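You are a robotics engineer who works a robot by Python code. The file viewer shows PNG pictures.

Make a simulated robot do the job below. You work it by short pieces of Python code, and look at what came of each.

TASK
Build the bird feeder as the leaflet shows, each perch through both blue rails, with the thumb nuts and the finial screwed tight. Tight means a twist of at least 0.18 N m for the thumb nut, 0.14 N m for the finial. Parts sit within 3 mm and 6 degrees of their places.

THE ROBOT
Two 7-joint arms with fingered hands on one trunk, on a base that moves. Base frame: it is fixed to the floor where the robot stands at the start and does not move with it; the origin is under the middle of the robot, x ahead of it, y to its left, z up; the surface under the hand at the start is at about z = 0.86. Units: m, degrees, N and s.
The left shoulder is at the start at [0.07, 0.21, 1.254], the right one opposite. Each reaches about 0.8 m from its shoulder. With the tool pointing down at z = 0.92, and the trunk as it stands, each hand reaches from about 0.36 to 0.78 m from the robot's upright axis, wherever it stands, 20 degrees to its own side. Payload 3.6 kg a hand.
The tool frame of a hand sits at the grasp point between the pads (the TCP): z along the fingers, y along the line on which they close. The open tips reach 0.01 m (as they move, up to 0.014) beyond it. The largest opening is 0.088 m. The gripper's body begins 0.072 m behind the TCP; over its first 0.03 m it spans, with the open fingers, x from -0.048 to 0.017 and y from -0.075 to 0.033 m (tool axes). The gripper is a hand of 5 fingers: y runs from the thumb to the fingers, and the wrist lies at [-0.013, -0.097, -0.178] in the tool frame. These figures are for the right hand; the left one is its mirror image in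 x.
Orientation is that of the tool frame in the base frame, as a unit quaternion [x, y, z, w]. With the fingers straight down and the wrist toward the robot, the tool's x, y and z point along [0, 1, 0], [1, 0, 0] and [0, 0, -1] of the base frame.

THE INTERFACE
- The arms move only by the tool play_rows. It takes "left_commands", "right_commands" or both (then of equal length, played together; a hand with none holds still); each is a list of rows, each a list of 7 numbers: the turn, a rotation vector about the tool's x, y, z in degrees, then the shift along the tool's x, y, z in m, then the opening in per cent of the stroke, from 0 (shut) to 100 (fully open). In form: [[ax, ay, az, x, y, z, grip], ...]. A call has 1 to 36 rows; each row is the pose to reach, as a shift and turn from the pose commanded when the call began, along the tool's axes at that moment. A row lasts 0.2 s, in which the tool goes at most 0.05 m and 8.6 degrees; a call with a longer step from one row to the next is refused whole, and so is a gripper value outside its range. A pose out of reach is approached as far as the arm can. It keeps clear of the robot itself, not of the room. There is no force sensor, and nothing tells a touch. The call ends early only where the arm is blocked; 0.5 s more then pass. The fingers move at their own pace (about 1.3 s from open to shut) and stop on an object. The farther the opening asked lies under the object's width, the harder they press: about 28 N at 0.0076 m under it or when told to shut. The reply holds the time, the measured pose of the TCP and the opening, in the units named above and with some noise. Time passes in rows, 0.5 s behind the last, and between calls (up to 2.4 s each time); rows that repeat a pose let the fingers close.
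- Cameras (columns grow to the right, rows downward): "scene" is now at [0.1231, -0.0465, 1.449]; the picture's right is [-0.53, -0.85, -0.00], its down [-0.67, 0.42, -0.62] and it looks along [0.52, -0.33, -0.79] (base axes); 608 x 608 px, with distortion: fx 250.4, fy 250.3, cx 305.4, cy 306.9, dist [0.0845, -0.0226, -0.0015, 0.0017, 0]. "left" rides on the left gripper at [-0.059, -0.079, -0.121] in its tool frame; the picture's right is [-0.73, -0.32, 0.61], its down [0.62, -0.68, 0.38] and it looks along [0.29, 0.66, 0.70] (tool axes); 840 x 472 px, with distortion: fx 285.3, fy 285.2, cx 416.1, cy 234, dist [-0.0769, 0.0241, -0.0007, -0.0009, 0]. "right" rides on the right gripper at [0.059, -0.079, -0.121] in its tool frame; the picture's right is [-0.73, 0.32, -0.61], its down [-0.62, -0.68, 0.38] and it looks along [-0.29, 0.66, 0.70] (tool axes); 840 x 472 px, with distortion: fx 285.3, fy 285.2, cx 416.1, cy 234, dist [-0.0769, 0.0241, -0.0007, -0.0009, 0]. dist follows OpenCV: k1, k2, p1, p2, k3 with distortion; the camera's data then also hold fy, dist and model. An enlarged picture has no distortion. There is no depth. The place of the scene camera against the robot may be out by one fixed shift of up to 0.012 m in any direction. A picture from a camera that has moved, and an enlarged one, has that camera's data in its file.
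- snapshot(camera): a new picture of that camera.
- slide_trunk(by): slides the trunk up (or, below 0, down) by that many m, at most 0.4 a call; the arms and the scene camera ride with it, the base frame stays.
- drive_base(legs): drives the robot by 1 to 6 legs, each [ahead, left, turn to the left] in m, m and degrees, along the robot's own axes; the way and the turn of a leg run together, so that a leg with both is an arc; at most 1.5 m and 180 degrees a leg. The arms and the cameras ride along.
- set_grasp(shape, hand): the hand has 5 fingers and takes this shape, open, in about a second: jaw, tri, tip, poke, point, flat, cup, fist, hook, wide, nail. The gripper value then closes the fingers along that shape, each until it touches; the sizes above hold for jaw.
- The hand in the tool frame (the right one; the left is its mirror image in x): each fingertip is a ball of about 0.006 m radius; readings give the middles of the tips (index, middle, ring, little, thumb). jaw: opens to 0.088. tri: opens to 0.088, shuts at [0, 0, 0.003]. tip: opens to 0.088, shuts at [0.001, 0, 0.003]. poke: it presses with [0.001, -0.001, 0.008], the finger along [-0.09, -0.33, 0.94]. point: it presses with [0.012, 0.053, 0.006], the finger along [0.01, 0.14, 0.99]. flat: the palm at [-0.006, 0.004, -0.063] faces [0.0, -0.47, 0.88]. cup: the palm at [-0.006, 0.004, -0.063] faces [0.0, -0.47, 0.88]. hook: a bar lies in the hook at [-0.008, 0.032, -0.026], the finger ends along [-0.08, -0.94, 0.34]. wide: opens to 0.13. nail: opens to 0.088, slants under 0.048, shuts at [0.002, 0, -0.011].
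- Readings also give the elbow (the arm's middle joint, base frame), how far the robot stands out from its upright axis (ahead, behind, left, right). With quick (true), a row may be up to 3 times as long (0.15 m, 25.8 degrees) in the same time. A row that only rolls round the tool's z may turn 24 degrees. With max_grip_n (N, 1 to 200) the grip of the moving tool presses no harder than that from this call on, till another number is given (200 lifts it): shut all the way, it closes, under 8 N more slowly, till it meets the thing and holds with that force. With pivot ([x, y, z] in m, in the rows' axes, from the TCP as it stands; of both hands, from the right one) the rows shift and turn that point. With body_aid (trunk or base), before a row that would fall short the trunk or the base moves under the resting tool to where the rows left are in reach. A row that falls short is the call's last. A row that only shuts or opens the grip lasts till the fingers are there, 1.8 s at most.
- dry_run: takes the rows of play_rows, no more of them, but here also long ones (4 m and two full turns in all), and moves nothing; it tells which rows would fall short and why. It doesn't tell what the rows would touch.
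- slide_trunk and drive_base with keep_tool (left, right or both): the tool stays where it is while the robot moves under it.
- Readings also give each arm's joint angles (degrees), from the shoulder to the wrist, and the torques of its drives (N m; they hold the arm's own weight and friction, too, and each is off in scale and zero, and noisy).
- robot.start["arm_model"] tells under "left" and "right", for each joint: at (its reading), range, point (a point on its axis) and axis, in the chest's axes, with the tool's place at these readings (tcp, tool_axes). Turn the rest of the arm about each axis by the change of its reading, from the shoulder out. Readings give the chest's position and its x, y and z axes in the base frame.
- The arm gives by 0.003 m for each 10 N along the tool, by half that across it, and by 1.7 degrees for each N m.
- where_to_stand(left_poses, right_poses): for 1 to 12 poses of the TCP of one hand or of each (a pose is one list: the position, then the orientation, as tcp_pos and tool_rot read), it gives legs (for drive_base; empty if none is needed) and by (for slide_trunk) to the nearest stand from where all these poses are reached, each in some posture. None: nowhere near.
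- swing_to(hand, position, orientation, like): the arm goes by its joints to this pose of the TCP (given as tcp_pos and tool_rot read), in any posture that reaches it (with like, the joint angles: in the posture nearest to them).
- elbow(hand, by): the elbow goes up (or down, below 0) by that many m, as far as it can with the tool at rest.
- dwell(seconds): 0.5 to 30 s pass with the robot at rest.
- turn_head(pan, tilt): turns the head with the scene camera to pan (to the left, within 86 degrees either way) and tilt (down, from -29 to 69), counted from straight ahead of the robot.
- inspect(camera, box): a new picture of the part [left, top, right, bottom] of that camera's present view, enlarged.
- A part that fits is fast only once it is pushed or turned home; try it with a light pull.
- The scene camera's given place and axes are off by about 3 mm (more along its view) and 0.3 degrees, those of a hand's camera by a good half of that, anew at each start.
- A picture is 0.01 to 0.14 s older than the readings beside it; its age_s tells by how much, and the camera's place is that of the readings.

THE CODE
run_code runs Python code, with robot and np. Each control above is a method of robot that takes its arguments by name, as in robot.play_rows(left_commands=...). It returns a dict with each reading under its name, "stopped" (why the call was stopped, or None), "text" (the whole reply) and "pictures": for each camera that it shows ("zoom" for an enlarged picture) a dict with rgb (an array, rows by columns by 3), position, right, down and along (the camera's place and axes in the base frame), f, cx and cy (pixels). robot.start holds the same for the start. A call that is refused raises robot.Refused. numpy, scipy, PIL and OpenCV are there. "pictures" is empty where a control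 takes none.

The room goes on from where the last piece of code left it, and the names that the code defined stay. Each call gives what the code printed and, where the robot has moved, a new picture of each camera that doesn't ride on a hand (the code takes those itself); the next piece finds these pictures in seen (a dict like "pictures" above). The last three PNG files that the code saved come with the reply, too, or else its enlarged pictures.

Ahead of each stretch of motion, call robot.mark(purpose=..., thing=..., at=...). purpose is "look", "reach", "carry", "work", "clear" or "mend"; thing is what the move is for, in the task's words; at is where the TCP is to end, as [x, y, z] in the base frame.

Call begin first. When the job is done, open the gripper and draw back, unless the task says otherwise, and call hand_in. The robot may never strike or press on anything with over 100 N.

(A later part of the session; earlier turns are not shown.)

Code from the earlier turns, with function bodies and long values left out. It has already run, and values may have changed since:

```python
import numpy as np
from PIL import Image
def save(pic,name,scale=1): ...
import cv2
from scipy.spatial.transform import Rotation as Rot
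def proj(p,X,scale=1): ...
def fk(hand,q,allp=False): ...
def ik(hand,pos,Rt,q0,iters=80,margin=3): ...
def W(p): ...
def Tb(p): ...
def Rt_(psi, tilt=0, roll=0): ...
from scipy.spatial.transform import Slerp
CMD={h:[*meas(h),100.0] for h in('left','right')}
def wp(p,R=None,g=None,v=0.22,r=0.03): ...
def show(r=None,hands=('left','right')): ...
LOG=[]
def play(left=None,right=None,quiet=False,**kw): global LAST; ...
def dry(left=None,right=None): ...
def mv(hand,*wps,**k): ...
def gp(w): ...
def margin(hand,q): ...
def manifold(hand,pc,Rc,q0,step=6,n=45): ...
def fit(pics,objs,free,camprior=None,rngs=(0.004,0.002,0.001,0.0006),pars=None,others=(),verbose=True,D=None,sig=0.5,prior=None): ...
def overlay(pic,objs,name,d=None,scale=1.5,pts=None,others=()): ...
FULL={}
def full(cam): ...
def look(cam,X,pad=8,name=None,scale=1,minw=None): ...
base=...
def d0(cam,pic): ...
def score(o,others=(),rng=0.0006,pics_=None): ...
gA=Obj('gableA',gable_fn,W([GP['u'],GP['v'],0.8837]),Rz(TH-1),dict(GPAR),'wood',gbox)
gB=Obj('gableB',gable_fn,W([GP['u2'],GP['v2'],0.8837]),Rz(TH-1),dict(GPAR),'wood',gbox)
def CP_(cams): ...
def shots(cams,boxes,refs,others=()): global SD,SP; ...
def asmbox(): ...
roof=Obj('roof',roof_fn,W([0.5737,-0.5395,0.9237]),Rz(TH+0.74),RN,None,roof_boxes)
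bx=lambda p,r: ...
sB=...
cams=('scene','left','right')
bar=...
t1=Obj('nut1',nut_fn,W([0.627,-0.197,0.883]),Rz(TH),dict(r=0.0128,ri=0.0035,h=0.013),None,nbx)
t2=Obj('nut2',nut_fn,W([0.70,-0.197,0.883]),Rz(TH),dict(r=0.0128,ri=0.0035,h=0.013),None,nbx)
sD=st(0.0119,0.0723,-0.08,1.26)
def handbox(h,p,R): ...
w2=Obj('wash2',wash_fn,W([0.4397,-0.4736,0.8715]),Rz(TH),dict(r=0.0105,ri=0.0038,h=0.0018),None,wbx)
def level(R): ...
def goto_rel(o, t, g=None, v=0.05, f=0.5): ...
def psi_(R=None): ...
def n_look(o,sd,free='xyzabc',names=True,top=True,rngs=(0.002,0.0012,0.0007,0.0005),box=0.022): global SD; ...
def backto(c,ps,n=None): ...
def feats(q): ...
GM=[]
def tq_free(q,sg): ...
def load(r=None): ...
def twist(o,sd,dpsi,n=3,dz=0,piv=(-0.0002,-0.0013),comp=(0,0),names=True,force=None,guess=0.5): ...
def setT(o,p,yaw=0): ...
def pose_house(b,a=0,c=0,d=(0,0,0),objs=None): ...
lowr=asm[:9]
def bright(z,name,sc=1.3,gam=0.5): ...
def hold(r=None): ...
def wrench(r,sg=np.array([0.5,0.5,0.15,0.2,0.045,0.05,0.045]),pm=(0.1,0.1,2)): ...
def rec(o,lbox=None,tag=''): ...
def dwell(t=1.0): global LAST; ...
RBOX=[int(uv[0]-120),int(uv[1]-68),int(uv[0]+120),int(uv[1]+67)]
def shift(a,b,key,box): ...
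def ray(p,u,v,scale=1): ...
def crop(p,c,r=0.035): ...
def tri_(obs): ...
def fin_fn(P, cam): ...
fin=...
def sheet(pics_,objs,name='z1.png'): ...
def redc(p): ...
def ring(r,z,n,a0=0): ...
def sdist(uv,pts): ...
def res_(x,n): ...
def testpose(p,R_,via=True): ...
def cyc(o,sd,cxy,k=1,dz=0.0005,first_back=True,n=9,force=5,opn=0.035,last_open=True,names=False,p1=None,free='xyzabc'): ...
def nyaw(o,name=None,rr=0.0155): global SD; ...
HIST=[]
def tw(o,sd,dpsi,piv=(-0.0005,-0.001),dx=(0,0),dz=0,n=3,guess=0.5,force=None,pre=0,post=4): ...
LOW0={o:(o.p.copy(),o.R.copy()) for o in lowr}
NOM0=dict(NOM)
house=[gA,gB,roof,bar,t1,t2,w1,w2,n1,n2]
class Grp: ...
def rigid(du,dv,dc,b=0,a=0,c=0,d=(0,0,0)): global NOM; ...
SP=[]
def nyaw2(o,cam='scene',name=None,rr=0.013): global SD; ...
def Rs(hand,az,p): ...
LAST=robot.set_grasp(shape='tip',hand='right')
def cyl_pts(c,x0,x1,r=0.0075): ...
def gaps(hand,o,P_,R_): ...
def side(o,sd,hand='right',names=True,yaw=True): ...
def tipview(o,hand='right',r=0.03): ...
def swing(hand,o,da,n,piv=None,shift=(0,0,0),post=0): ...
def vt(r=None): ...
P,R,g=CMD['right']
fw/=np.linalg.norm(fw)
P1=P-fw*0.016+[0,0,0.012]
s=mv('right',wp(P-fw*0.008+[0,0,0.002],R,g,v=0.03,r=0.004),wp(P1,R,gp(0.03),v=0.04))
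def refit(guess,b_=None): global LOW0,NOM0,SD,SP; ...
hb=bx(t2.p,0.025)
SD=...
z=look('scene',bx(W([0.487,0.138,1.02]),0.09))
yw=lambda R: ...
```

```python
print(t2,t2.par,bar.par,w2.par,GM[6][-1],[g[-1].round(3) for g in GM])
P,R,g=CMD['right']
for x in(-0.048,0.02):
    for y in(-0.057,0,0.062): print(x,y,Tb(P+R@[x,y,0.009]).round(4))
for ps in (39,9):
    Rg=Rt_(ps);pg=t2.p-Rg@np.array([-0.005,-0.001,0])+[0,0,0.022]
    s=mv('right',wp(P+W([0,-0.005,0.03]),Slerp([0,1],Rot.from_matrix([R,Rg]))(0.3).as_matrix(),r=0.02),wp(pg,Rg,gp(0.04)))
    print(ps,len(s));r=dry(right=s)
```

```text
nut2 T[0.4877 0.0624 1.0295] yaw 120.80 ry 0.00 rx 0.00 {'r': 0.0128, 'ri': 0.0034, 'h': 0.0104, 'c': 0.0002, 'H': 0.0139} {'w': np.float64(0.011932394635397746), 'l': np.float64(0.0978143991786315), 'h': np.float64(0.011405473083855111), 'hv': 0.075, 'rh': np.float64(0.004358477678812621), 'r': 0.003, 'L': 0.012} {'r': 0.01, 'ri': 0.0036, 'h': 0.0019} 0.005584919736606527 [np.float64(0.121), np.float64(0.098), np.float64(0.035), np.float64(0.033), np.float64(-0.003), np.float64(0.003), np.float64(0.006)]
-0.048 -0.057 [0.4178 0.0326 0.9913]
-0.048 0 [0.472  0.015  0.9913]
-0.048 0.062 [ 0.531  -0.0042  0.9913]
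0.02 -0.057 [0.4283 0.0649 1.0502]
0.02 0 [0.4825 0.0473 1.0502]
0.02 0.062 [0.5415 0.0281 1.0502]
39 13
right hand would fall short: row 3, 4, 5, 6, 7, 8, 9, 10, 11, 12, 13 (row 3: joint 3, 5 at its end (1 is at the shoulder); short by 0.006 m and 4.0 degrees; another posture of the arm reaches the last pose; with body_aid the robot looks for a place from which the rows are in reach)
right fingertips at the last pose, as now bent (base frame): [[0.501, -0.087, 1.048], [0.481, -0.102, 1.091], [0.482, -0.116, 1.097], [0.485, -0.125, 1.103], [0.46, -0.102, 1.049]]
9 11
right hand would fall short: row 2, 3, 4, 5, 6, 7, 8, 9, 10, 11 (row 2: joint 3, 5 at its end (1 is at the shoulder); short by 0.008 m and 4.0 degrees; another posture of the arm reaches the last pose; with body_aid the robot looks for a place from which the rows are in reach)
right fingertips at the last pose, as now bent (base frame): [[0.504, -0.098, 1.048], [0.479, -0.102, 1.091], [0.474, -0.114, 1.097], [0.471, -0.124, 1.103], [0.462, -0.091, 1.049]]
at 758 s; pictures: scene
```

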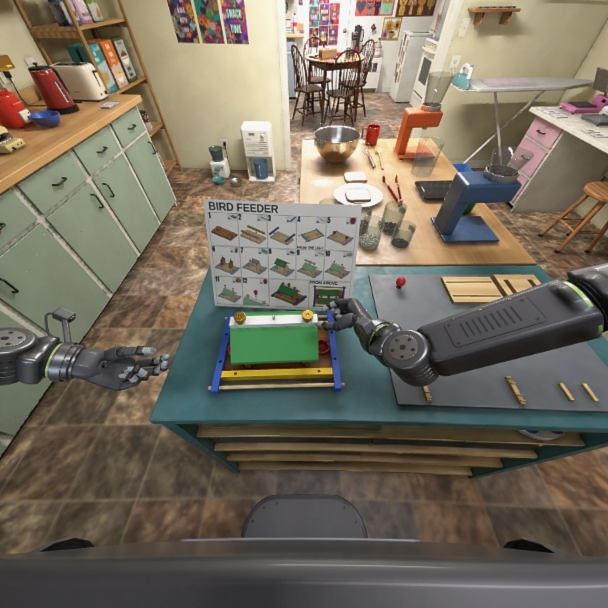

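```python
for r,c in LOG[-12:]:
    print(r['time'],r['right_joint angles'],Tb(c['right'][0]).round(3),Tb(c['right'][1][:,2]).round(2))
print([ (j['range']) for j in robot.start['arm_model']['right']['joints']] if 'joints' in robot.start['arm_model']['right'] else robot.start['arm_model']['right'])
print({k:v for k,v in LAST.items() if 'chest' in k},sD)
```

```text
723.8 [110.6, 22.0, -121.5, 119.9, 55.7, -68.3, 110.1] [0.483 0.039 1.027] [ 0.  0. -1.]
726.6 [112.4, 17.1, -123.3, 117.8, 60.5, -71.9, 120.1] [0.484 0.039 1.027] [ 0.  0. -1.]
728.9 [111.2, 17.1, -122.9, 111.2, 61.7, -69.4, 114.3] [0.516 0.039 1.028] [ 0.  0. -1.]
743.7 [72.6, 51.3, -86.6, 95.8, 140.8, -37.4, -2.9] [0.504 0.012 1.063] [-0.46  0.73 -0.5 ]
746.5 [69.1, 48.0, -89.7, 97.7, 139.2, -30.2, -4.7] [0.484 0.046 1.025] [-0.46  0.73 -0.5 ]
748.2 [69.2, 47.9, -89.9, 98.3, 138.9, -29.6, -4.1] [0.483 0.048 1.025] [-0.46  0.73 -0.5 ]
750.1 [69.2, 48.2, -89.8, 98.1, 138.9, -29.9, -4.2] [0.484 0.047 1.025] [-0.46  0.73 -0.5 ]
752.3 [69.4, 48.1, -89.9, 98.3, 138.8, -29.7, -4.0] [0.484 0.047 1.025] [-0.46  0.73 -0.5 ]
753.9 [78.3, 51.9, -104.3, 109.3, 130.1, -7.3, 12.8] [0.484 0.046 1.025] [-0.27  0.82 -0.5 ]
755.6 [100.1, 45.1, -134.3, 120.3, 144.9, 24.9, 14.7] [0.483 0.046 1.025] [-0.03  0.87 -0.5 ]
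757.0 [101.0, 37.2, -138.0, 129.2, 163.6, 55.9, 10.4] [0.482 0.046 1.025] [ 0.27  0.82 -0.5 ]
758.4 [102.8, 41.4, -138.3, 131.8, 163.6, 54.3, 8.5] [0.477 0.03  1.037] [ 0.27  0.82 -0.5 ]
{'at': [-66.39, 66.4, 95.46, 125.74, 90.36, -80.94, 12.33], 'range': [[-66.0, 170.0], [-23.0, 147.0], [-147.0, 147.0], [2.0, 144.0], [-164.0, 164.0], [-81.0, 81.0], [-172.0, 172.0]], 'point': [[0.0676, -0.1401, 0.0005], [0.0676, -0.208, 0.0007], [0.0338, -0.2924, -0.014], [-0.0217, -0.5008, -0.035], [0.0634, -0.5094, 0.012], [0.2339, -0.4673, 0.1036], [0.2674, -0.4673, 0.0599]], 'axis': [[0.0, -1.0, 0.0018], [-0.4023, 0.0016, 0.9155], [-0.3665, -0.9167, -0.1594], [-0.4803, 0.0397, 0.8762], [0.8609, 0.2127, 0.4622], [0.171, -0.9765, 0.1309], [0.6087, 0.0003, -0.7934]], 'slides': [False, False, False, False, False, False, False], 'tcp': [0.3323, -0.4547, -0.0734], 'tool_axes': [[-0.0016, 1.0, -0.0008], [1.0, 0.0016, 0.0087], [0.0087, -0.0008, -1.0]]}
{'chest position': [0.0362, 0.0682, 1.2608], 'chest axes': [[0.9441, -0.3296, -0.002], [0.3296, 0.9441, -0.0008], [0.0021, 0.0001, 1.0]]} (np.float64(0.03470017426970669), np.float64(0.06453524545279103), -19.0, 1.26)
at 758 s; pictures: none, as the robot has not moved
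```

```python
cp=np.array(LAST['chest position']);CA=np.array(LAST['chest axes']).T
def FK(q): p,R=fk('right',q);return cp+CA@p,CA@R
def IK(p,R,q0): return ik('right',CA.T@(p-cp),CA.T@R,q0,margin=0.5)
q0=np.array(LAST['right_joint angles']);print((FK(q0)[0]-CMD['right'][0]).round(4))
for ps in(39,9):
    Rg=Rt_(ps);pg=t2.p+[0,0,0.035]
    Q=manifold('right',CA.T@(pg-cp),CA.T@Rg,[105,25,-118,115,60,-68,90],step=10)
    Q.sort(key=lambda q:q[2])
    for q in Q: print(ps,q.round(0),margin('right',q).min().round(0))
for i,(r,c) in enumerate(LOG[-34:-10]): print(r['time'],r['right_joint angles'],round(psi_(c['right'][1])))
```

```text
[0.0003 0.0019 0.0008]
39 [ 133.   13. -145.  117.   58.  -17.   87.] 2.0
39 [ 131.   16. -141.  117.   62.  -21.   81.] 6.0
39 [ 127.   20. -137.  117.   64.  -25.   75.] 10.0
39 [ 124.   23. -132.  117.   65.  -30.   70.] 15.0
39 [ 119.   26. -127.  117.   66.  -35.   66.] 20.0
39 [ 114.   29. -121.  117.   66.  -40.   63.] 26.0
39 [ 109.   32. -116.  117.   65.  -45.   59.] 27.0
39 [ 104.   34. -109.  117.   64.  -49.   56.] 27.0
39 [  99.   35. -103.  117.   63.  -54.   54.] 27.0
39 [ 93.  36. -97. 117.  62. -58.  51.] 23.0
39 [ 87.  36. -90. 117.  60. -62.  48.] 19.0
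39 [ 82.  36. -84. 117.  59. -66.  46.] 15.0
39 [ 76.  35. -78. 117.  57. -70.  43.] 11.0
39 [ 70.  34. -71. 117.  55. -75.  40.] 6.0
39 [ 65.  32. -65. 117.  53. -79.  37.] 2.0
9 [ 139.   -1. -146.  118.   64.  -31.  121.] 1.0
9 [ 136.    4. -142.  118.   64.  -36.  116.] 5.0
9 [ 132.    8. -138.  118.   64.  -41.  112.] 9.0
9 [ 128.   13. -134.  118.   64.  -47.  108.] 13.0
9 [ 123.   16. -129.  118.   63.  -52.  104.] 18.0
9 [ 118.   20. -124.  118.   62.  -57.  101.] 23.0
9 [ 113.   23. -118.  118.   60.  -62.   98.] 19.0
9 [ 108.   25. -113.  118.   58.  -67.   95.] 14.0
9 [ 103.   27. -107.  118.   56.  -72.   91.] 9.0
9 [  97.   28. -101.  118.   54.  -76.   88.] 5.0
9 [ 92.  29. -95. 118.  52. -80.  85.] 1.0
637.4 [118.1, 5.0, -128.2, 109.5, 80.3, -76.6, 140.7] -40
641.3 [94.2, 22.2, -106.0, 77.2, 135.3, -77.8, -95.7] 140
646.5 [118.8, 4.4, -129.1, 109.3, 81.2, -75.1, 140.8] -40
654.1 [118.4, 4.8, -128.6, 109.5, 80.8, -75.8, 140.9] -40
666.5 [112.5, 31.5, -126.2, 118.3, 57.7, -37.0, 66.2] 39
669.1 [118.4, 4.5, -128.9, 109.1, 81.0, -75.3, 140.5] -40
682.0 [113.1, 31.4, -127.0, 118.5, 57.2, -36.2, 67.1] 39
684.7 [117.9, 4.7, -128.8, 109.1, 80.4, -75.7, 140.9] -40
691.3 [118.2, 4.3, -129.1, 109.2, 80.7, -75.2, 141.1] -40
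698.1 [115.8, 29.5, -130.4, 118.3, 56.8, -33.1, 68.9] 40
699.8 [115.6, 29.5, -130.3, 118.3, 56.8, -33.2, 69.0] 40
701.5 [114.1, 30.5, -128.8, 118.4, 56.6, -34.5, 67.8] 40
703.2 [111.1, 29.6, -124.5, 120.5, 51.4, -47.8, 83.7] 26
704.9 [109.8, 25.6, -121.7, 120.6, 52.7, -61.9, 100.5] 8
706.6 [111.9, 17.0, -123.3, 117.4, 60.8, -72.7, 121.3] -14
708.5 [115.5, 8.5, -126.5, 111.8, 73.5, -75.8, 135.3] -32
710.6 [118.2, 1.9, -129.5, 105.9, 85.6, -76.9, 144.1] -47
713.3 [113.6, 29.3, -127.2, 120.3, 52.4, -42.8, 80.9] 30
716.0 [112.3, 28.3, -125.3, 120.9, 51.5, -49.8, 88.8] 22
718.3 [110.7, 25.7, -122.9, 120.8, 52.3, -59.7, 99.6] 10
720.0 [110.7, 25.5, -122.8, 120.8, 52.4, -60.0, 99.9] 10
721.4 [110.7, 25.6, -122.8, 121.0, 52.4, -60.1, 100.0] 10
723.8 [110.6, 22.0, -121.5, 119.9, 55.7, -68.3, 110.1] -2
726.6 [112.4, 17.1, -123.3, 117.8, 60.5, -71.9, 120.1] -12
at 758 s; pictures: none, as the robot has not moved
```

```python
Rg=Rt_(39);pg=t2.p+[0,0,0.04]
def simswing(qa,qb,n=10):
    for a in np.linspace(0,1,n+1):
        p,R=FK(qa+(qb-qa)*a);B=handbox('right',p,R);print(round(a,1),Tb(p).round(3),'z',Tb(R[:,2]).round(2),'box zmin %.3f umax %.3f'%(B[:,2].min(),B[:,0].max()))
for qb in([109,32,-116,117,65,-45,59],[119,26,-127,117,66,-35,66],[93,36,-97,117,62,-58,51]):
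    qb,_=IK(pg,Rg,np.array(qb,float));print(qb.round());simswing(q0,qb)
```

```text
[ 110.   32. -115.  117.   66.  -45.   59.]
0.0 [0.477 0.032 1.038] z [ 0.27  0.82 -0.5 ] box zmin 0.992 umax 0.525
0.1 [0.462 0.073 1.064] z [ 0.11  0.9  -0.43] box zmin 1.015 umax 0.508
0.2 [0.44  0.103 1.083] z [-0.07  0.91 -0.4 ] box zmin 1.032 umax 0.497
0.3 [0.416 0.123 1.092] z [-0.24  0.87 -0.43] box zmin 1.040 umax 0.494
0.4 [0.395 0.132 1.092] z [-0.36  0.79 -0.5 ] box zmin 1.041 umax 0.489
0.5 [0.382 0.133 1.084] z [-0.43  0.67 -0.6 ] box zmin 1.036 umax 0.485
0.6 [0.38  0.126 1.072] z [-0.45  0.53 -0.72] box zmin 1.030 umax 0.486
0.7 [0.391 0.113 1.061] z [-0.4   0.39 -0.83] box zmin 1.026 umax 0.494
0.8 [0.414 0.098 1.054] z [-0.3   0.25 -0.92] box zmin 1.026 umax 0.509
0.9 [0.447 0.08  1.056] z [-0.16  0.12 -0.98] box zmin 1.036 umax 0.530
1.0 [0.488 0.062 1.07 ] z [ 0.  0. -1.] box zmin 1.061 umax 0.553
[ 120.   27. -127.  117.   67.  -35.   66.]
0.0 [0.477 0.032 1.038] z [ 0.27  0.82 -0.5 ] box zmin 0.992 umax 0.525
0.1 [0.465 0.07  1.064] z [ 0.12  0.89 -0.43] box zmin 1.015 umax 0.511
0.2 [0.445 0.099 1.082] z [-0.05  0.91 -0.41] box zmin 1.031 umax 0.500
0.3 [0.423 0.118 1.091] z [-0.2   0.87 -0.44] box zmin 1.039 umax 0.498
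0.4 [0.404 0.128 1.09 ] z [-0.33  0.79 -0.51] box zmin 1.040 umax 0.494
0.5 [0.391 0.128 1.083] z [-0.4   0.68 -0.61] box zmin 1.036 umax 0.491
0.6 [0.388 0.122 1.072] z [-0.43  0.55 -0.72] box zmin 1.030 umax 0.493
0.7 [0.397 0.11  1.061] z [-0.39  0.4  -0.83] box zmin 1.026 umax 0.500
0.8 [0.418 0.095 1.054] z [-0.3   0.26 -0.92] box zmin 1.026 umax 0.513
0.9 [0.449 0.078 1.056] z [-0.17  0.12 -0.98] box zmin 1.036 umax 0.532
1.0 [0.488 0.062 1.07 ] z [ 0.  0. -1.] box zmin 1.061 umax 0.553
[ 94.  36. -97. 117.  63. -58.  51.]
0.0 [0.477 0.032 1.038] z [ 0.27  0.82 -0.5 ] box zmin 0.992 umax 0.525
0.1 [0.457 0.08  1.065] z [ 0.08  0.91 -0.42] box zmin 1.016 umax 0.502
0.2 [0.429 0.114 1.085] z [-0.12  0.92 -0.38] box zmin 1.034 umax 0.492
0.3 [0.401 0.135 1.095] z [-0.29  0.86 -0.41] box zmin 1.043 umax 0.486
0.4 [0.377 0.144 1.095] z [-0.42  0.77 -0.48] box zmin 1.043 umax 0.477
0.5 [0.364 0.144 1.087] z [-0.48  0.64 -0.59] box zmin 1.038 umax 0.472
0.6 [0.364 0.136 1.075] z [-0.48  0.51 -0.72] box zmin 1.031 umax 0.473
0.7 [0.378 0.123 1.062] z [-0.41  0.37 -0.83] box zmin 1.027 umax 0.483
0.8 [0.406 0.107 1.055] z [-0.3   0.24 -0.92] box zmin 1.028 umax 0.502
0.9 [0.445 0.086 1.056] z [-0.15  0.11 -0.98] box zmin 1.037 umax 0.526
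1.0 [0.488 0.062 1.07 ] z [ 0.  0. -1.] box zmin 1.061 umax 0.553
at 758 s; pictures: none, as the robot has not moved
```

```python
P,R,g=CMD['right'];s=mv('right',wp(P+W([0,-0.003,0.032]),R,g,v=0.15));r=dry(right=s)
assert 'would fall short' not in r['text']
pg=t2.p+W([0,0,0.042])-Rg@np.array([-0.005,-0.001,0])
robot.mark(purpose='reach',thing='right thumb nut',at=[float(x) for x in t2.p])
play(right=s)
qb,_=IK(pg,Rg,np.array([110,32,-115,117,66,-45,59.]));simswing(np.array(LAST['right_joint angles']),qb,5)
LAST=robot.swing_to(hand='right',position=[float(x) for x in pg],orientation=[float(x) for x in Rot.from_matrix(Rg).as_quat()],like=[float(x) for x in qb]);CMD['right']=[pg,Rg,g];show(LAST,['right']);print(LAST['text'][:300])
```

```text
right hand would fall short: row 3 (row 3: joint 3, 5 at its end (1 is at the shoulder); short by 0.008 m and 0.0 degrees; another posture of the arm reaches the last pose; with body_aid the robot looks for a place from which the rows are in reach)
right fingertips at the last pose, as now bent (base frame): [[0.479, -0.139, 1.067], [0.435, -0.158, 1.082], [0.425, -0.166, 1.074], [0.418, -0.173, 1.068], [0.444, -0.114, 1.068]]
Traceback (most recent call last):
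  File "code388", line 2, in <module>
    assert 'would fall short' not in r['text']
           ^^^^^^^^^^^^^^^^^^^^^^^^^^^^^^^^^^^
AssertionError
at 758 s; pictures: scene
```

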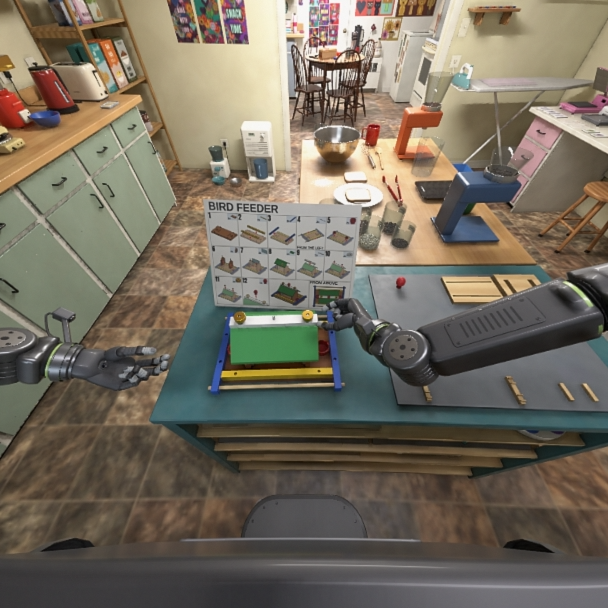

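```python
P,R,g=CMD['right']
for az,pi,d in((84,28,[-0.005,0,0.035]),(90,30,[-0.01,0,0.035]),(82,24,[-0.005,0.005,0.035])):
    s=mv('right',wp(P+W(d),Rs('right',az,pi),g,v=0.15));print(az,len(s));r=dry(right=s)
```

```text
84 4
every row is in reach
right fingertips at the last pose, as now bent (base frame): [[0.477, -0.131, 1.07], [0.437, -0.159, 1.083], [0.43, -0.168, 1.075], [0.425, -0.176, 1.069], [0.437, -0.113, 1.071]]
90 5
every row is in reach
right fingertips at the last pose, as now bent (base frame): [[0.472, -0.127, 1.07], [0.436, -0.158, 1.085], [0.43, -0.168, 1.077], [0.426, -0.178, 1.071], [0.431, -0.114, 1.071]]
82 4
every row is in reach
right fingertips at the last pose, as now bent (base frame): [[0.478, -0.127, 1.071], [0.437, -0.154, 1.081], [0.43, -0.162, 1.071], [0.425, -0.17, 1.065], [0.439, -0.108, 1.071]]
at 758 s; pictures: scene
```

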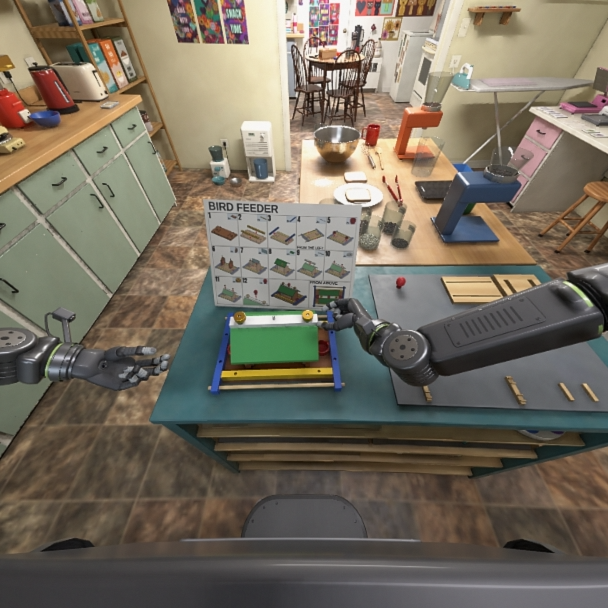

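```python
s=mv('right',wp(P+W([-0.005,0,0.035]),Rs('right',84,28),g,v=0.15))
pg=t2.p+W([0,0,0.04])-Rg@np.array([-0.005,-0.001,0])
robot.mark(purpose='reach',thing='right thumb nut',at=[float(x) for x in t2.p])
play(right=s)
cp=np.array(LAST['chest position']);CA=np.array(LAST['chest axes']).T
qb,_=IK(pg,Rg,np.array([110,32,-115,117,66,-45,59.]));simswing(np.array(LAST['right_joint angles']),qb,10)
```

```text
t 759.7 stopped: None
  right T [0.4719 0.03   1.0726] err mm [-0.2 -0.4  0.2] deg [-0.14 -0.04  0.23] open 0.0301 q [108.2, 50.0, -136.0, 131.1, 159.7, 33.3, 6.3] tq [14.12, -1.42, 3.86, 0.21, -0.31, 0.17, 0.05]
0.0 [0.47  0.032 1.072] z [ 0.09  0.88 -0.47] box zmin 1.026 umax 0.517
0.1 [0.453 0.061 1.088] z [-0.05  0.89 -0.46] box zmin 1.039 umax 0.507
0.2 [0.433 0.083 1.095] z [-0.19  0.86 -0.48] box zmin 1.045 umax 0.506
0.3 [0.413 0.096 1.096] z [-0.31  0.79 -0.53] box zmin 1.046 umax 0.501
0.4 [0.399 0.103 1.09 ] z [-0.39  0.69 -0.61] box zmin 1.043 umax 0.497
0.5 [0.392 0.103 1.08 ] z [-0.42  0.57 -0.7 ] box zmin 1.038 umax 0.495
0.6 [0.394 0.099 1.069] z [-0.41  0.44 -0.79] box zmin 1.033 umax 0.498
0.7 [0.405 0.091 1.06 ] z [-0.36  0.32 -0.88] box zmin 1.028 umax 0.505
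0.8 [0.425 0.083 1.056] z [-0.27  0.2  -0.94] box zmin 1.029 umax 0.518
0.9 [0.453 0.074 1.058] z [-0.14  0.09 -0.99] box zmin 1.039 umax 0.533
1.0 [0.485 0.067 1.07 ] z [-0.  0. -1.] box zmin 1.061 umax 0.550
at 760 s; pictures: scene
```

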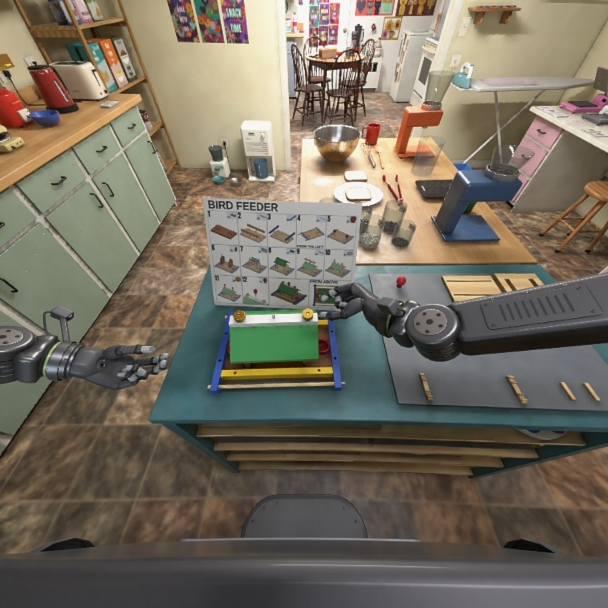

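```python
LAST=robot.swing_to(hand='right',position=[float(x) for x in pg],orientation=[float(x) for x in Rot.from_matrix(Rg).as_quat()],like=[float(x) for x in qb]);CMD['right']=[pg,Rg,g];show(LAST,['right'])
LAST=robot.set_grasp(shape='jaw',hand='right');CMD['right'][2]=100;show(LAST,['right']);print(LAST['right_fingertips'])
s=mv('right',wp(pg-[0,0,0.02],Rg,gp(0.036),v=0.04));play(right=s+[s[-1]]*1);print(np.array(LAST['right_fingertips'])*1000)
n_look(t2,sB,free='xyzc')
```

```text
t 762.6 stopped: None
  right T [0.485  0.0671 1.0695] err mm [-0.3  0.2 -0. ] deg [-0.11  0.03  0.03] open 0.0302 q [107.7, 31.8, -112.1, 117.0, 65.4, -47.9, 58.7] tq [17.3, 0.47, 4.15, -0.94, -0.21, 0.21, -0.04]
t 763.5 stopped: None
  right T [0.485  0.0671 1.0694] err mm [-0.3  0.2 -0.1] deg [-0.19  0.17  0.03] open 0.0801 q [107.7, 31.8, -112.1, 117.0, 65.5, -47.9, 58.7] tq [18.02, -0.42, 4.24, -1.03, -0.23, 0.19, 0.04]
[[0.0047, 0.0467, 0.003], [-0.0093, 0.0454, 0.0043], [-0.0229, 0.0424, 0.0015], [-0.0364, 0.039, -0.0121], [-0.0001, -0.0492, 0.0018]]
t 765.1 stopped: None
  right T [0.4849 0.0659 1.0487] err mm [-0.4 -1.  -0.8] deg [-0.11  0.03  0.03] open 0.0369 q [104.9, 31.6, -112.9, 116.8, 61.5, -47.3, 60.3] tq [17.59, 0.47, 4.3, -0.74, -0.16, 0.19, 0.0]
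[[  5.2  24.6   2.9]
 [ -7.9  23.6   3. ]
 [-23.1  24.6   0.9]
 [-36.4  26.2 -10.1]
 [  0.  -24.1   2. ]]
nut2 T[0.4875 0.0626 1.0297] yaw 121.70 ry 0.00 rx 0.00 | in true tool [-4.  -0.3 19.5] true-cmd [-0.1 -1.  -0.4] psi 39.0
   bar T[0.487  0.1382 1.0129] yaw 1.95 ry -0.04 rx 0.17 | roof T[0.486  0.1381 1.0014] yaw 1.59 ry -0.22 rx -0.06 | gableA T[0.4849 0.2117 0.8785] yaw 0.50 ry -0.14 rx -0.16 | gableB T[0.4872 0.0619 0.8785] yaw -179.21 ry -0.33 rx 1.07
at 765 s; pictures: scene, z1.png, z2.png, z3.png
```

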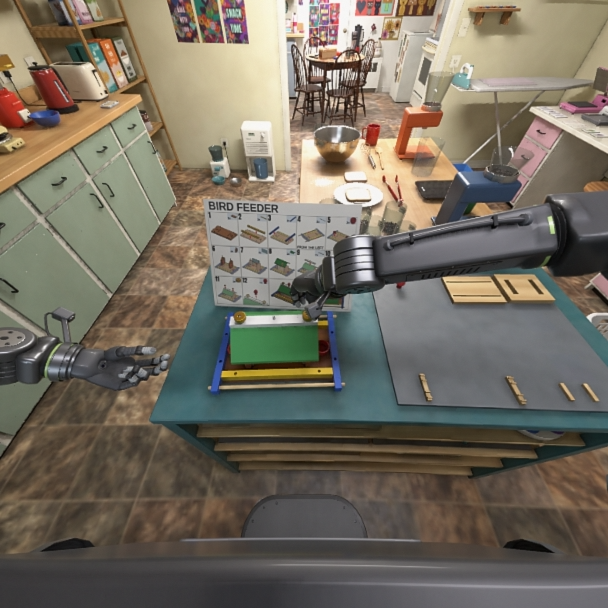

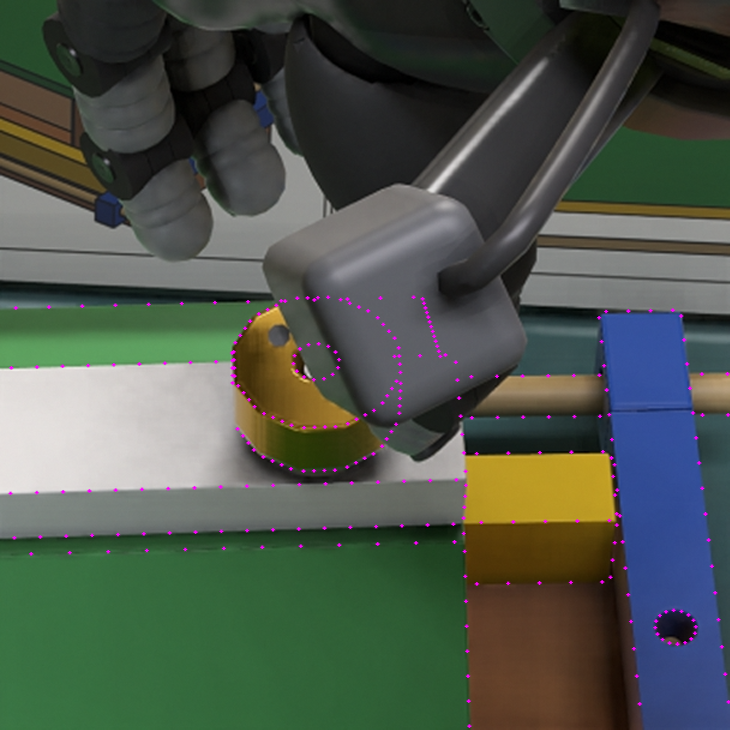

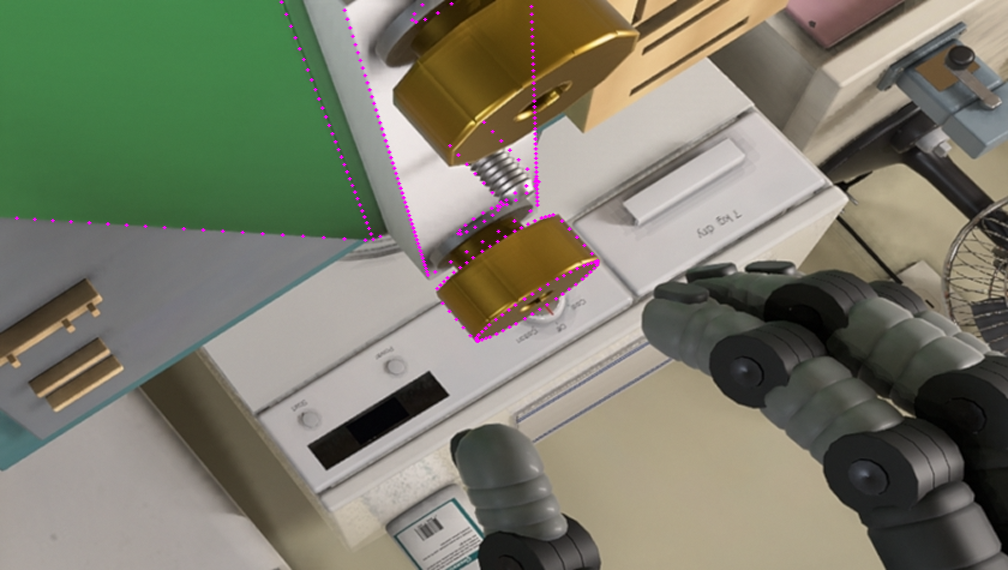

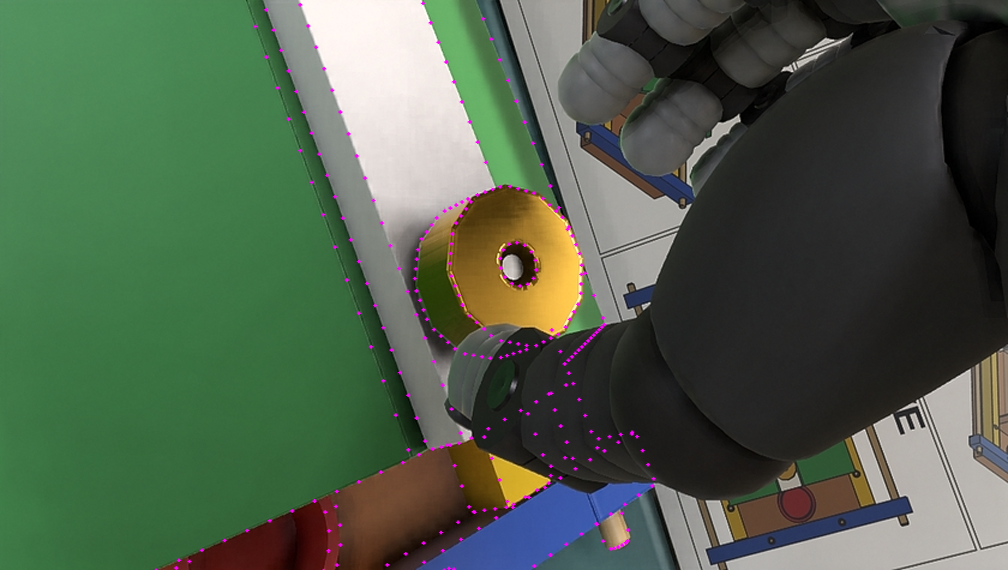

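```python
goto_rel(t2,(-0.0045,-0.0005,-0.0043))
n_look(t2,sB,free='xyzc',names=False);nyaw(t2,'z2.png')
uv=proj(FULL['left'],bx(t2.p-[0,0,0.002],0.02));print(uv.min(0),uv.max(0))
c_=proj(FULL['left'],(t2.p-[0,0,0.002])[None])[0];LBOX=[int(c_[0]-50),int(c_[1]-28),int(c_[0]+50),int(c_[1]+28)]
HIST.append(HIST[-1]);rec(t2)
```

```text
nut2 T[0.4873 0.0625 1.0298] yaw 122.03 ry 0.00 rx 0.00 | in true tool [-4.6 -1.  -4.8] true-cmd [ 0.  -0.7 -0.8] psi 39.0
   bar T[0.4872 0.1384 1.0125] yaw 1.96 ry -0.33 rx 0.26 | roof T[0.4861 0.1381 1.0014] yaw 1.52 ry -0.18 rx -0.04 | gableA T[0.4849 0.2117 0.8785] yaw 0.50 ry -0.05 rx -0.12 | gableB T[0.4873 0.062  0.8785] yaw -179.21 ry -0.66 rx 1.23
yaw [(np.float64(122.1), np.float64(52.9)), (np.float64(122.1), np.float64(52.8)), (np.float64(122.0), np.float64(52.7)), (np.float64(132.1), np.float64(42.8)), (np.float64(118.5), np.float64(39.7))]
[551.2062 257.2067] [604.3651 301.0029]
dt [-0.45 -0.33 -0.05 -0.08 -0.06  0.03 -0.  ] F [0.3 0.9 0.9] M [-0.007 -0.045  0.018] sd 0.035
tips [[5.4, 24.7], [-7.9, 23.6], [-0.3, -25.2]] centre [ 0.8 -0. ] R 25.2 open 0.0361
at 767 s; pictures: scene, z2.png, z1.png
```

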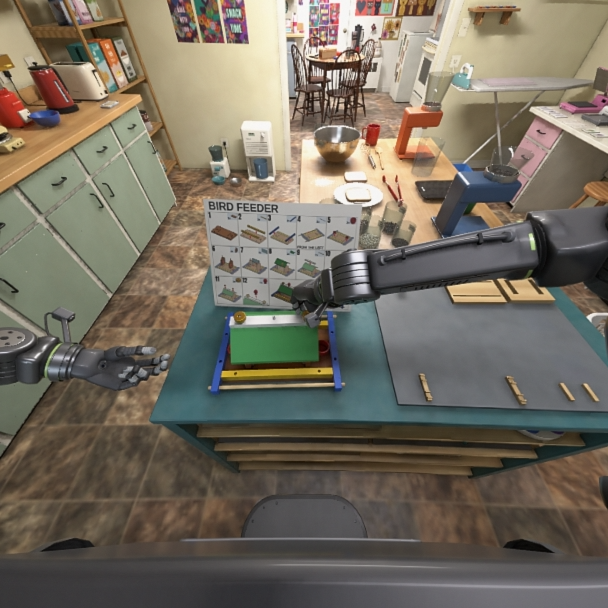

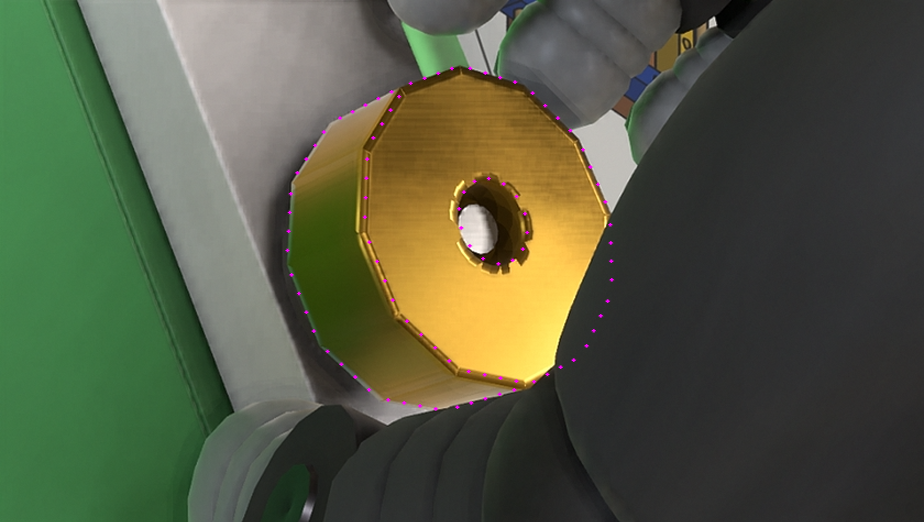

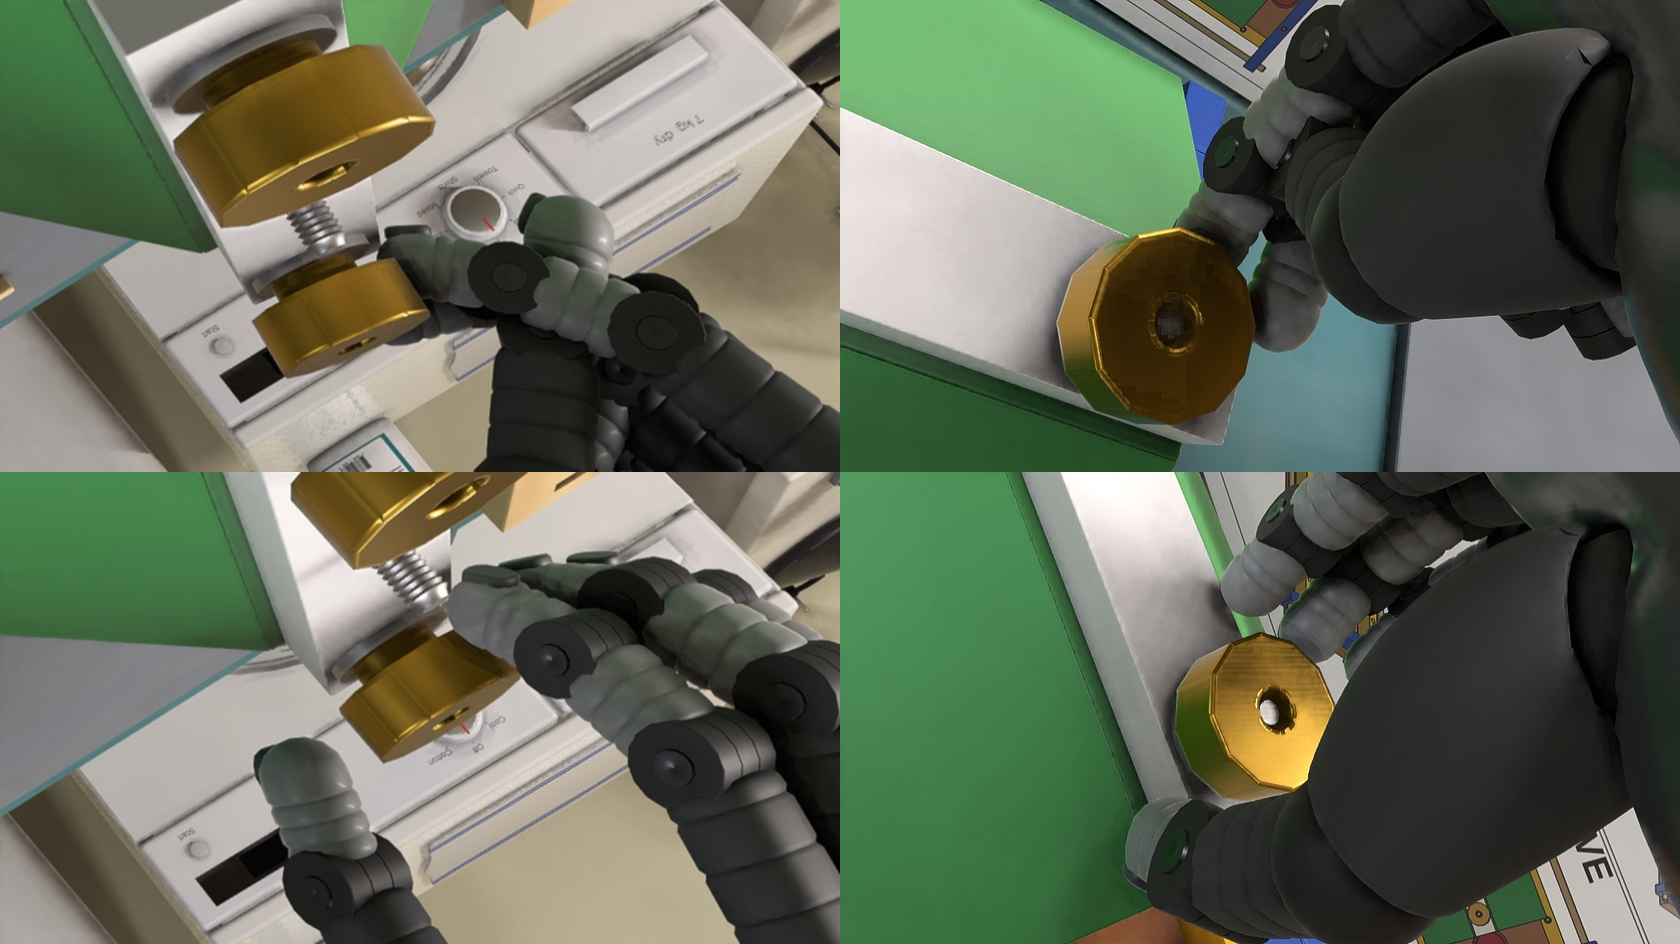

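```python
robot.mark(purpose='work',thing='right thumb nut',at=[float(x) for x in CMD['right'][0]])
tw(t2,sB,-10,piv=(-0.0042,-0.0003),n=2,guess=0.1,force=17,pre=1,post=1);print(np.array(LAST['right_fingertips'])*1000)
```

```text
t 769.0
nut2 T[0.4868 0.0618 1.0296] yaw 117.76 ry 0.00 rx 0.00 | in true tool [-6.  -2.4 -4.3] true-cmd [ 0.1  0.5 -0.5] psi 29.0
   bar T[0.4872 0.1372 1.0122] yaw 1.79 ry -0.29 rx 0.50 | roof T[0.4859 0.1374 1.0015] yaw 1.24 ry -0.15 rx -0.04 | gableA T[0.485  0.2114 0.8785] yaw 0.50 ry -0.11 rx 0.09 | gableB T[0.4873 0.062  0.8785] yaw -179.21 ry -0.58 rx 1.05
yaw [(np.float64(111.8), np.float64(23.6)), (np.float64(120.9), np.float64(23.3)), (np.float64(119.8), np.float64(22.3)), (np.float64(119.4), np.float64(20.7)), (np.float64(136.9), np.float64(16.2))]
dt [ 0.74  0.88 -0.28 -0.23  0.01 -0.45 -0.08] F [-2.3 -1.8 -1.5] M [ 0.012  0.007 -0.012] sd 0.035
tips [[5.9, 10.7], [-9.4, 14.5], [0.0, -15.3]] centre [-5.  -0.5] R 15.6 open 0.0141
[[  5.9  10.7   4. ]
 [ -9.4  14.5   4.3]
 [-23.3   6.   -0.1]
 [-36.3   7.5  -9.7]
 [  0.  -15.3   2.4]]
at 769 s; pictures: scene, z2.png, z1.png
```

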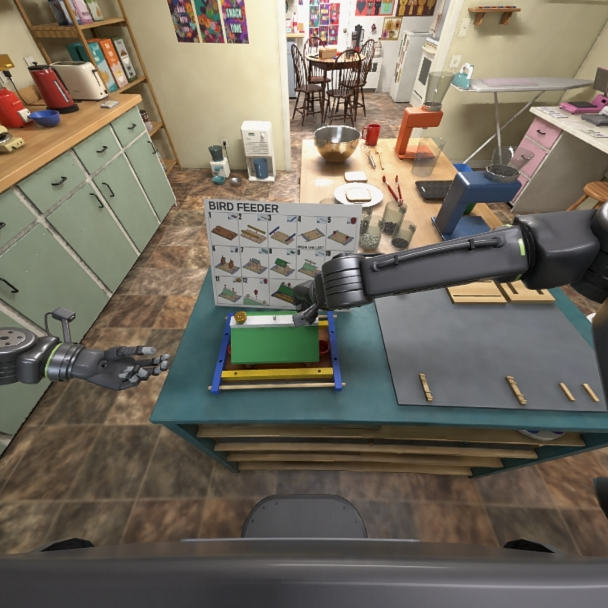

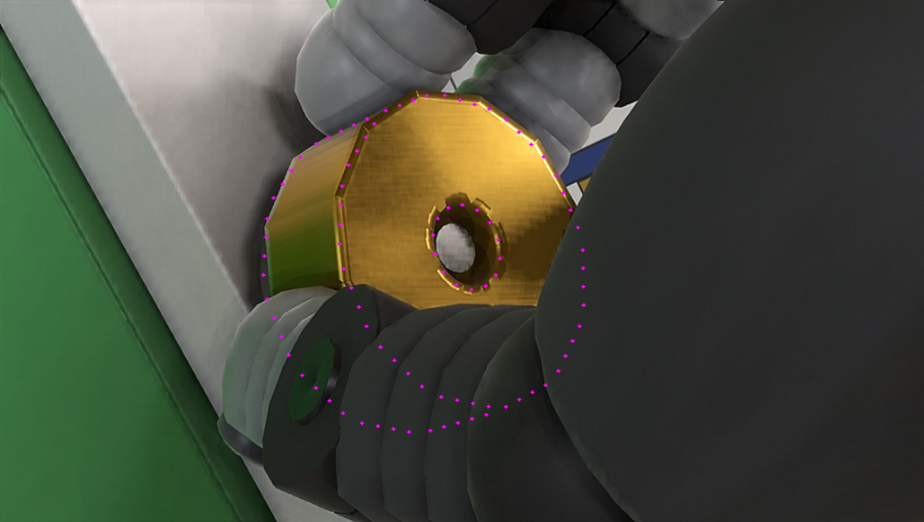

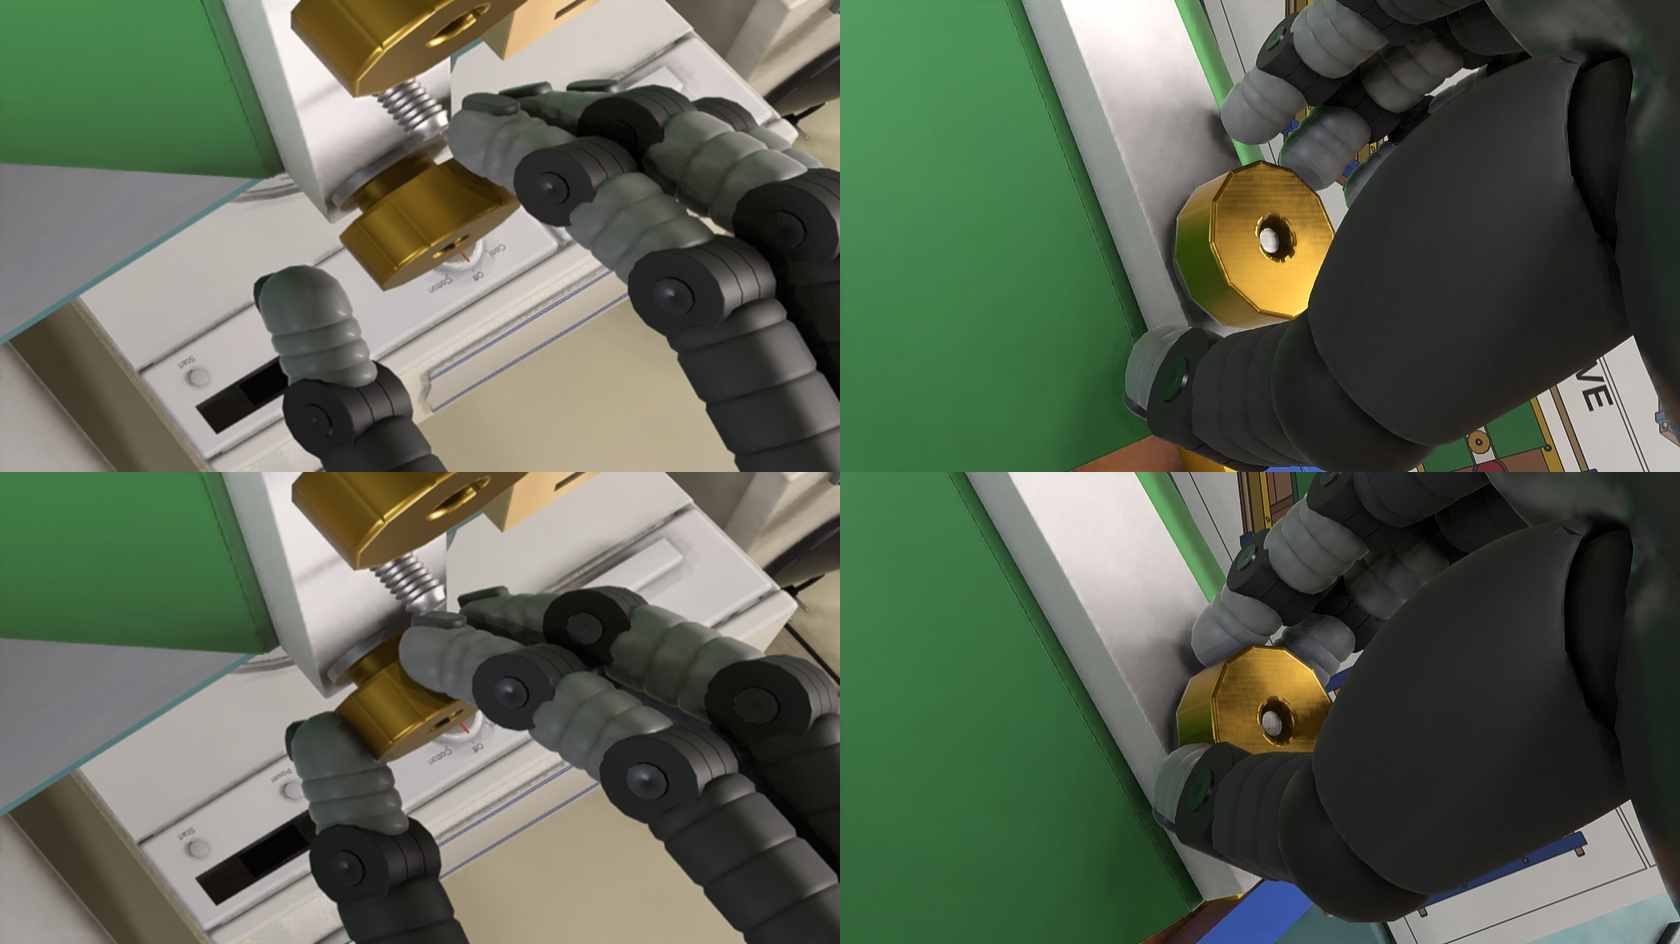

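```python
r=robot.snapshot(camera='right');print([k for k in r.keys()])
print(r['text'][:1500])
```

```text
['stopped', 'text', 'taken', 'pictures']
taken
at 769 s; pictures: none, as the robot has not moved
```

```python
n_look(t2,sB,free='xyzc',names=False);nyaw(t2,'z2.png')
a=HIST[-2]['zr']['rgb'].astype(np.uint8);b=robot.inspect(camera='right',box=RBOX)['pictures']['zoom']['rgb'].astype(np.uint8)
Image.fromarray(np.hstack([cv2.resize(x[100:420,280:580],None,fx=2.5,fy=2.5,interpolation=cv2.INTER_CUBIC) for x in(a,b)])).save('z1.png');print(a.shape)
```

```text
nut2 T[0.4865 0.0617 1.0296] yaw 112.65 ry 0.00 rx 0.00 | in true tool [-6.  -2.5 -4.4] true-cmd [ 0.   0.4 -0.6] psi 29.0
   bar T[0.4872 0.1372 1.0121] yaw 1.73 ry -0.34 rx 0.43 | roof T[0.4859 0.1374 1.0014] yaw 1.21 ry -0.17 rx -0.04 | gableA T[0.4851 0.2113 0.8785] yaw 0.50 ry -0.13 rx 0.12 | gableB T[0.4872 0.062  0.8785] yaw -179.21 ry -0.56 rx 0.91
yaw [(np.float64(121.1), np.float64(24.8)), (np.float64(119.1), np.float64(22.8)), (np.float64(111.6), np.float64(22.5)), (np.float64(112.7), np.float64(21.8)), (np.float64(99.1), np.float64(21.1))]
(475, 840, 3)
at 769 s; pictures: z2.png, z1.png
```

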